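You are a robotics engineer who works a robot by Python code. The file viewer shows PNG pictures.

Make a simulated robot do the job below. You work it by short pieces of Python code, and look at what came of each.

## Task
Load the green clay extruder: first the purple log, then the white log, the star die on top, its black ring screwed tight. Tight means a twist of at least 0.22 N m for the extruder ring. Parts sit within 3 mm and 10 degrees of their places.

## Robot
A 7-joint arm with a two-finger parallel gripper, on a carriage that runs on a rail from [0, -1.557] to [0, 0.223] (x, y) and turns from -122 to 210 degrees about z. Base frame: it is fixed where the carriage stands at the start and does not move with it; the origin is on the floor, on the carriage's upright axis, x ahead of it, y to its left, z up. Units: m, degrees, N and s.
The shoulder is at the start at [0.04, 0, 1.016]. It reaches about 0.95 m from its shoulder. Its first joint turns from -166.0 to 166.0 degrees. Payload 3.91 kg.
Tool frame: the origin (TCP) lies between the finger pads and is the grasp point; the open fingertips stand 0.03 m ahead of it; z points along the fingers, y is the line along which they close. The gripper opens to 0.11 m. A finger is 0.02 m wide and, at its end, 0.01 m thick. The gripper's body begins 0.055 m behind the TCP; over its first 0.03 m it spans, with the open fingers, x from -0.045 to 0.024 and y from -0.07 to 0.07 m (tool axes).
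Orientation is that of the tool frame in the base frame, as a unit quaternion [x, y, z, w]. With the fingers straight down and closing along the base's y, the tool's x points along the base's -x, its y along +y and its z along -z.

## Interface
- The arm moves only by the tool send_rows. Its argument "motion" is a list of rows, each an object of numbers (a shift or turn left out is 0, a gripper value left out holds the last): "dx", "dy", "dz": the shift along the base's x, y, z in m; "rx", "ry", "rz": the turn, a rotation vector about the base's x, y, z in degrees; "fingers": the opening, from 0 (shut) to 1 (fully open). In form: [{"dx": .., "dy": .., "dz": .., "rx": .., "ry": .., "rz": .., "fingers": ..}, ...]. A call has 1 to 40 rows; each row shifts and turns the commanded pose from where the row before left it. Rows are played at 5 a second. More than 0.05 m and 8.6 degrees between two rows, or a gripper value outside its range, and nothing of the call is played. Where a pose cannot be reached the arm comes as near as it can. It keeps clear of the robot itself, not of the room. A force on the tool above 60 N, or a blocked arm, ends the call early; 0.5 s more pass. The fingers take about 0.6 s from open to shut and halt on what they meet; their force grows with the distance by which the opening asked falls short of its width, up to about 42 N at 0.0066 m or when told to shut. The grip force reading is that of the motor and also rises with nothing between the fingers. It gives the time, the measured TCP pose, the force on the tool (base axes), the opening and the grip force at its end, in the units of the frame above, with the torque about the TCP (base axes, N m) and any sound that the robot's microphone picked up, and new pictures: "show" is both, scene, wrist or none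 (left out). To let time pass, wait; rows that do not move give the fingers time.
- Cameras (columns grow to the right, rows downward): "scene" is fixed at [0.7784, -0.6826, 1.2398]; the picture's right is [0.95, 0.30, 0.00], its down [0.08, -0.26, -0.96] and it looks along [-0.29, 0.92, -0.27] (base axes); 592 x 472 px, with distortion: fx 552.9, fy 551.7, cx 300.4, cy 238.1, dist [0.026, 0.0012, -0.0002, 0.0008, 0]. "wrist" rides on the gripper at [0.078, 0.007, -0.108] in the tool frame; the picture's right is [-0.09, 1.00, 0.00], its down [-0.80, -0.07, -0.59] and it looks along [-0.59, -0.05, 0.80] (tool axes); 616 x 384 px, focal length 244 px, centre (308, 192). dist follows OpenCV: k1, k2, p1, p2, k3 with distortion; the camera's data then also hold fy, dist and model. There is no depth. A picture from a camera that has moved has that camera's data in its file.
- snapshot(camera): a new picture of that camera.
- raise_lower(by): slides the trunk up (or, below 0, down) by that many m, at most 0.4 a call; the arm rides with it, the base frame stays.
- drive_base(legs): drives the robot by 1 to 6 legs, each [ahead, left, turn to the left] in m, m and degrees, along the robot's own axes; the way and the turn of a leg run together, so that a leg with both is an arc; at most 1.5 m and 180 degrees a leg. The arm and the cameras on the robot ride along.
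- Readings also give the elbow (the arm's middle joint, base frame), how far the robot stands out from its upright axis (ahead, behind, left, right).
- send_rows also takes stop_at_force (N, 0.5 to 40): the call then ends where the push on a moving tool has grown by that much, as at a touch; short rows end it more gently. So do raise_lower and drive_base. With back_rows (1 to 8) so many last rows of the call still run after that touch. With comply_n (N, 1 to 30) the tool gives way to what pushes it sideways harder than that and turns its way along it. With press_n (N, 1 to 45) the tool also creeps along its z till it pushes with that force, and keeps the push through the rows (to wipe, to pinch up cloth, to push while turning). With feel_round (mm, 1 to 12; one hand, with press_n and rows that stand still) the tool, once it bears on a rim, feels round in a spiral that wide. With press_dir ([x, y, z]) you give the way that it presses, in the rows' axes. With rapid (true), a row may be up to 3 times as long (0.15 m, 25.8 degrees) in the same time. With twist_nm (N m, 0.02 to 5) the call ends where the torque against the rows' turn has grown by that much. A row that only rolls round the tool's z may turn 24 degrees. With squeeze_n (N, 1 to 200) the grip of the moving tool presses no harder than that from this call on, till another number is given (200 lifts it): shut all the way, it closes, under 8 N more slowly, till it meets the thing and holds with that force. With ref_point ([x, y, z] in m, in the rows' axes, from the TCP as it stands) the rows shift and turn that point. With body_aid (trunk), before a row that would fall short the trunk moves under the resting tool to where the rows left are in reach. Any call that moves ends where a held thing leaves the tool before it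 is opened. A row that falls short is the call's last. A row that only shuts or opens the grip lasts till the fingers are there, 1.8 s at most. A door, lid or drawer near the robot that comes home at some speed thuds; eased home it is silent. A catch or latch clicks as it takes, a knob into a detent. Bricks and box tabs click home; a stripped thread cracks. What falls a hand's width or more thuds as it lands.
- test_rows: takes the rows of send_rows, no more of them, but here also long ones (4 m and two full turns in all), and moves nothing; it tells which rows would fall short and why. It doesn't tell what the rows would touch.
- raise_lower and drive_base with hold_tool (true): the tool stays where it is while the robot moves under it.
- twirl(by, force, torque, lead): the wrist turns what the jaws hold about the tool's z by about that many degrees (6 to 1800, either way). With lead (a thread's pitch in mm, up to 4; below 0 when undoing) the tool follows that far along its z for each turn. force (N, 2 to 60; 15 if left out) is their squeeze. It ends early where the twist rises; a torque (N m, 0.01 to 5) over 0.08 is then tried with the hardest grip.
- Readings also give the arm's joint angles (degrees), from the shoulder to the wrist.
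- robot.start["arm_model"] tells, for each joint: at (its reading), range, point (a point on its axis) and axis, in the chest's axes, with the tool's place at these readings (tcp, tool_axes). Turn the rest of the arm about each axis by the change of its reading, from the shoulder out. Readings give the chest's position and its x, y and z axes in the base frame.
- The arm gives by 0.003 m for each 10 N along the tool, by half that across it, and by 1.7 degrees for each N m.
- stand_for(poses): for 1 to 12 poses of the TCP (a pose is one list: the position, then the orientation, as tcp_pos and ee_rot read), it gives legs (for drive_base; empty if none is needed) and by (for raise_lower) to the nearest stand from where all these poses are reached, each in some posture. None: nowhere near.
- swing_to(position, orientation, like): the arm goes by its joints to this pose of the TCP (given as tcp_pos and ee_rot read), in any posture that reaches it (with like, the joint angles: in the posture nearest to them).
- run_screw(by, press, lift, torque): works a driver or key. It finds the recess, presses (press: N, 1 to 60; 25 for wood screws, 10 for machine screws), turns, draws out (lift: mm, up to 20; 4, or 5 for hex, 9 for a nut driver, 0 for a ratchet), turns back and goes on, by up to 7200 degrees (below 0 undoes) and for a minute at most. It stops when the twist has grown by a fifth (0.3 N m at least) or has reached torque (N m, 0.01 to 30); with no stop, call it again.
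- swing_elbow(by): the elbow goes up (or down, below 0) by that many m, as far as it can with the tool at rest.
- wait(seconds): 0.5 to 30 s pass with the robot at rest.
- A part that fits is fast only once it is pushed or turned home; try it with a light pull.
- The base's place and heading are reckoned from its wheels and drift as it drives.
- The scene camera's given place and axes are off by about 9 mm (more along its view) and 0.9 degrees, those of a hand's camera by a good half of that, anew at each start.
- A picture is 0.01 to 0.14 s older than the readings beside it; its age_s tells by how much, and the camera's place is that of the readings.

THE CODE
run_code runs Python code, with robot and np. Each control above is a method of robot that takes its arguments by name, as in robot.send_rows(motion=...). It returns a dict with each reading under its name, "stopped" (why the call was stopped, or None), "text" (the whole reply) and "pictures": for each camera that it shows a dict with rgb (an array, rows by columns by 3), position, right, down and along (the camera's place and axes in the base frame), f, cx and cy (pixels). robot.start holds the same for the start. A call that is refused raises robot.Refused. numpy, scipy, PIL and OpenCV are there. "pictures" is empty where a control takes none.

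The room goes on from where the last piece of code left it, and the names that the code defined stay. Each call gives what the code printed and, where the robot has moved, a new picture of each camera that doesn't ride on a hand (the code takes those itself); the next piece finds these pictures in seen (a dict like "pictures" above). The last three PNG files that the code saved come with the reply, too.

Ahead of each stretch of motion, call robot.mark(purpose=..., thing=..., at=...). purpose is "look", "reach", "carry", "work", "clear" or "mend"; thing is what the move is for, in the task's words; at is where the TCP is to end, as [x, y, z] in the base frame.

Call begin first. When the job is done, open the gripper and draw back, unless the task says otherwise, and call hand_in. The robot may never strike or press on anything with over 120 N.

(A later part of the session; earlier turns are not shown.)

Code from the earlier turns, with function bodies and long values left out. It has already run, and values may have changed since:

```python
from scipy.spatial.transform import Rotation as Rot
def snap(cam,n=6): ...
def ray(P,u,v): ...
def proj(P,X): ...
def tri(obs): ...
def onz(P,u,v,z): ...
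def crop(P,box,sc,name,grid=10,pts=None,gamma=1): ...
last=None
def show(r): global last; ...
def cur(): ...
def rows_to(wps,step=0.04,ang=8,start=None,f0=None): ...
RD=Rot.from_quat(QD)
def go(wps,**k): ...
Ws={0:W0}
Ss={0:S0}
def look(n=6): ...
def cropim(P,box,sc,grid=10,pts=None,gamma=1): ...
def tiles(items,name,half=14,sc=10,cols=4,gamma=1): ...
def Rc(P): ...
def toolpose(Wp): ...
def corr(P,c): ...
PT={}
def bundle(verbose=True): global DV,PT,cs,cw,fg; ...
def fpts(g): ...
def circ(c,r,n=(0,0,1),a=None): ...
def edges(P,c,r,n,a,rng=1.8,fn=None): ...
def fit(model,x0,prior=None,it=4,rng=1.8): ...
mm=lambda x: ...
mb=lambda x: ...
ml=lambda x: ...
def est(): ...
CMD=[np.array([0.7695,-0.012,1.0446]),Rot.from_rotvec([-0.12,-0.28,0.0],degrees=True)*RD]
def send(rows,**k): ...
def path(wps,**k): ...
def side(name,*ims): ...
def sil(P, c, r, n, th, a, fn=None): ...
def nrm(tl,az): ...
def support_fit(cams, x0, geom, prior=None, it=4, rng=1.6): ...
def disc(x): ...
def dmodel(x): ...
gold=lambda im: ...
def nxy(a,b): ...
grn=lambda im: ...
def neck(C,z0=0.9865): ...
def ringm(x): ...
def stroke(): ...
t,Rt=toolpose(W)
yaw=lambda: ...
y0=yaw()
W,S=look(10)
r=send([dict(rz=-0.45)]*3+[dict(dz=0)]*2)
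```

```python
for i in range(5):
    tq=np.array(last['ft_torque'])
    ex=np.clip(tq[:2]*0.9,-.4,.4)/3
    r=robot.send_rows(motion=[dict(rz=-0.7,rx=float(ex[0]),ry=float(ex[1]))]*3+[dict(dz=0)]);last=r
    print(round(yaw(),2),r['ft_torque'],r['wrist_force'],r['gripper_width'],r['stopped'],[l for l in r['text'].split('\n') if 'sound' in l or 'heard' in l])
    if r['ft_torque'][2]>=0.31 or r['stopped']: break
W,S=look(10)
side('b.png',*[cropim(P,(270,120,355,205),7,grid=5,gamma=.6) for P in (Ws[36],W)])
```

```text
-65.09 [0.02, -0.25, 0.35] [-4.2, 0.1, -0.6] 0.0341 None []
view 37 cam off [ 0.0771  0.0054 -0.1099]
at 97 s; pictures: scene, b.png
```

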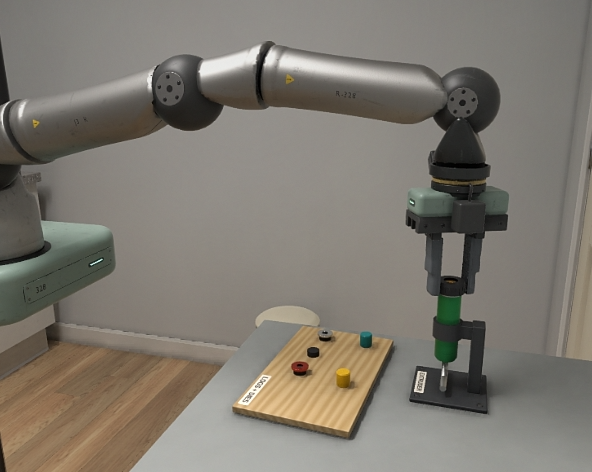

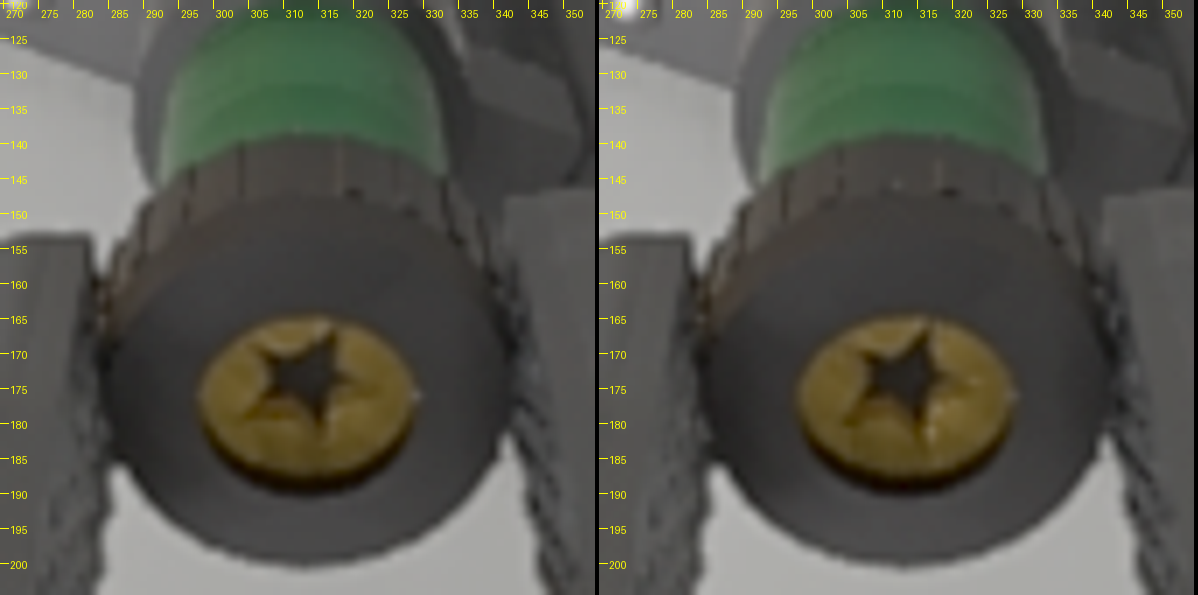

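```python
CMD[0],CMD[1]=cur()
robot.mark(purpose='clear',thing='black ring',at=[0.69,-0.011,1.12])
send([dict(fingers=0.6)]+path([dict(p=[0.767,-0.011,1.055],step=.014),dict(p=[0.69,-0.011,1.12],step=.03,f=1.0)],f0=0.6))
W,S=look(10);Sc=corr(S,cs)
crop(S,(220,255,520,460),4,'a.png',grid=0,pts=[proj(Sc,PT[k]) for k in ('grey','red','teal','yellow','peg','b_far_r','b_near_l','base_nl')])
crop(S,(425,262,475,312),14,'b.png',grid=5,gamma=.7)
crop(W,(150,60,450,260),4,'c.png',grid=0,gamma=.7)
```

```text
{'stopped': None, 't': 99.5, 'tcp_pos': [0.6894, -0.0118, 1.1199], 'ee_rot': [0.545, 0.838, -0.005, 0.001], 'wrist_force': [1.1, 0.4, 0.0], 'ft_torque': [-0.02, 0.03, -0.02], 'gripper_width': 0.1101, 'grasp_force': 0.0, 'joint angles': [-4.1, 44.4, -9.8, 60.8, 6.5, 75.4, 61.5]}
["joints allow a turn about the tool's z of: [120.0, -260.0]"]
view 38 cam off [ 0.0768  0.0057 -0.1088]
at 100 s; pictures: scene, a.png, b.png, c.png
```

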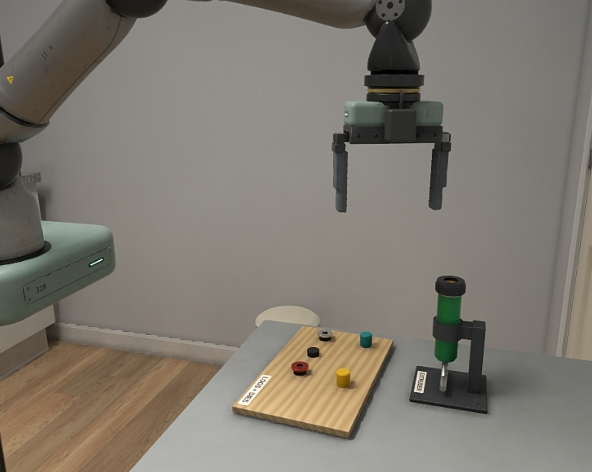

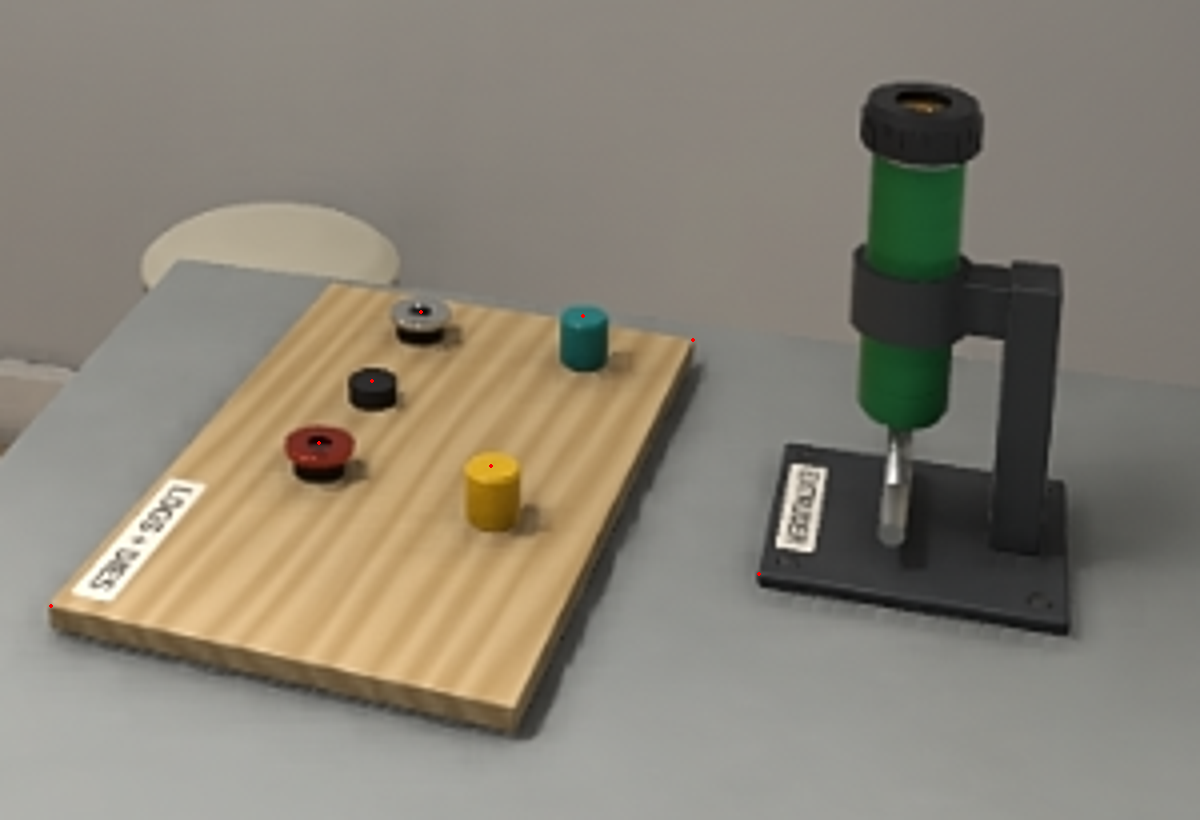

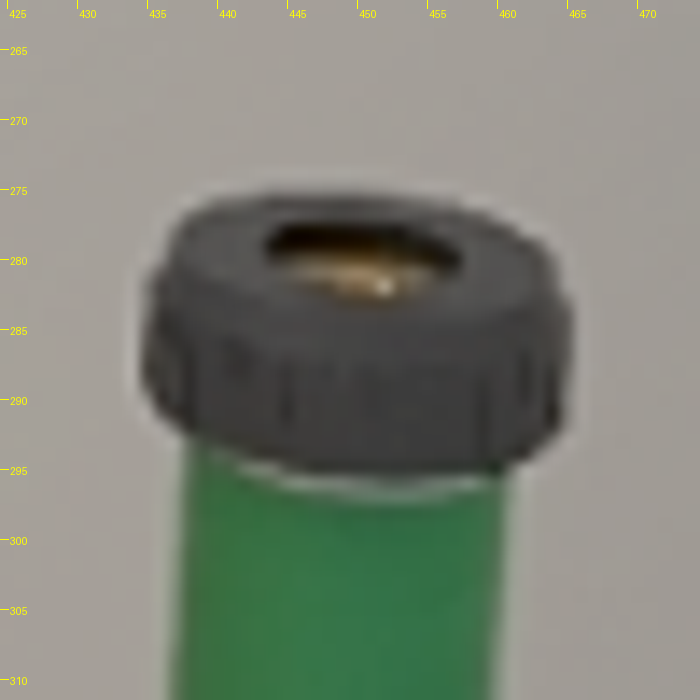

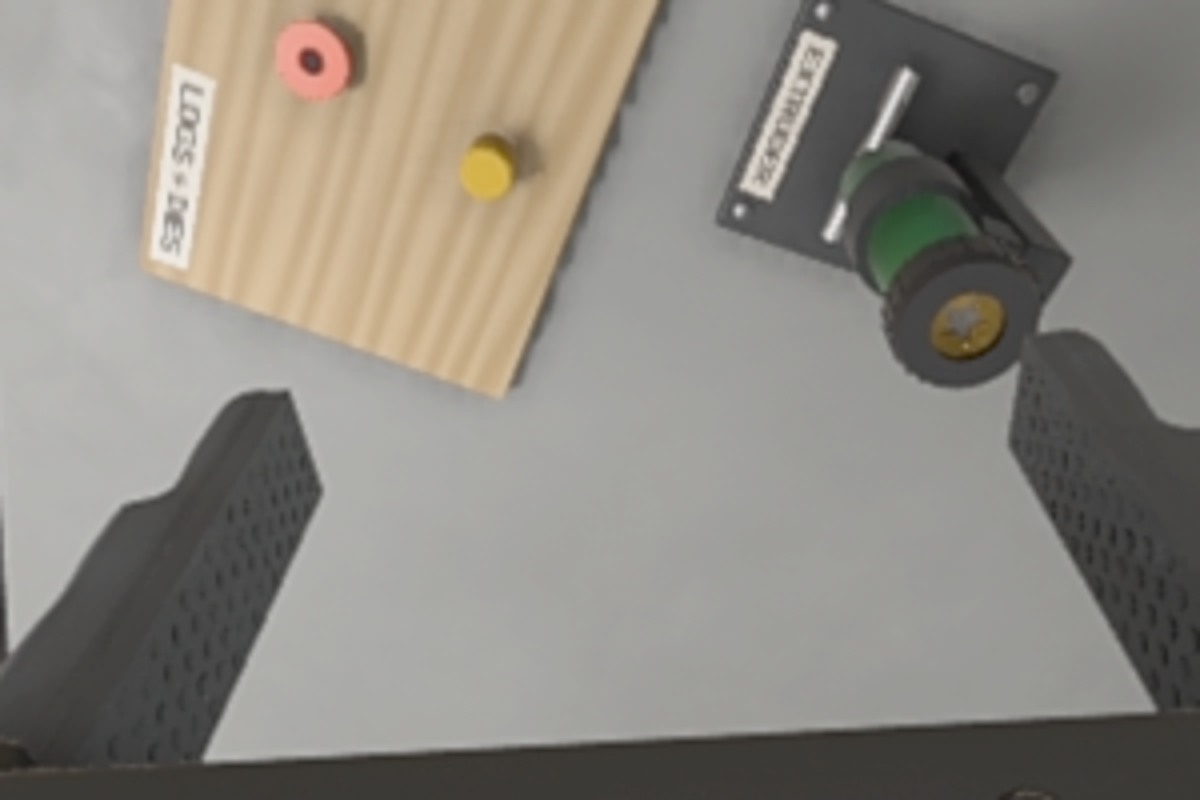

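Request:
hand_in()

```text
Handed in.
```

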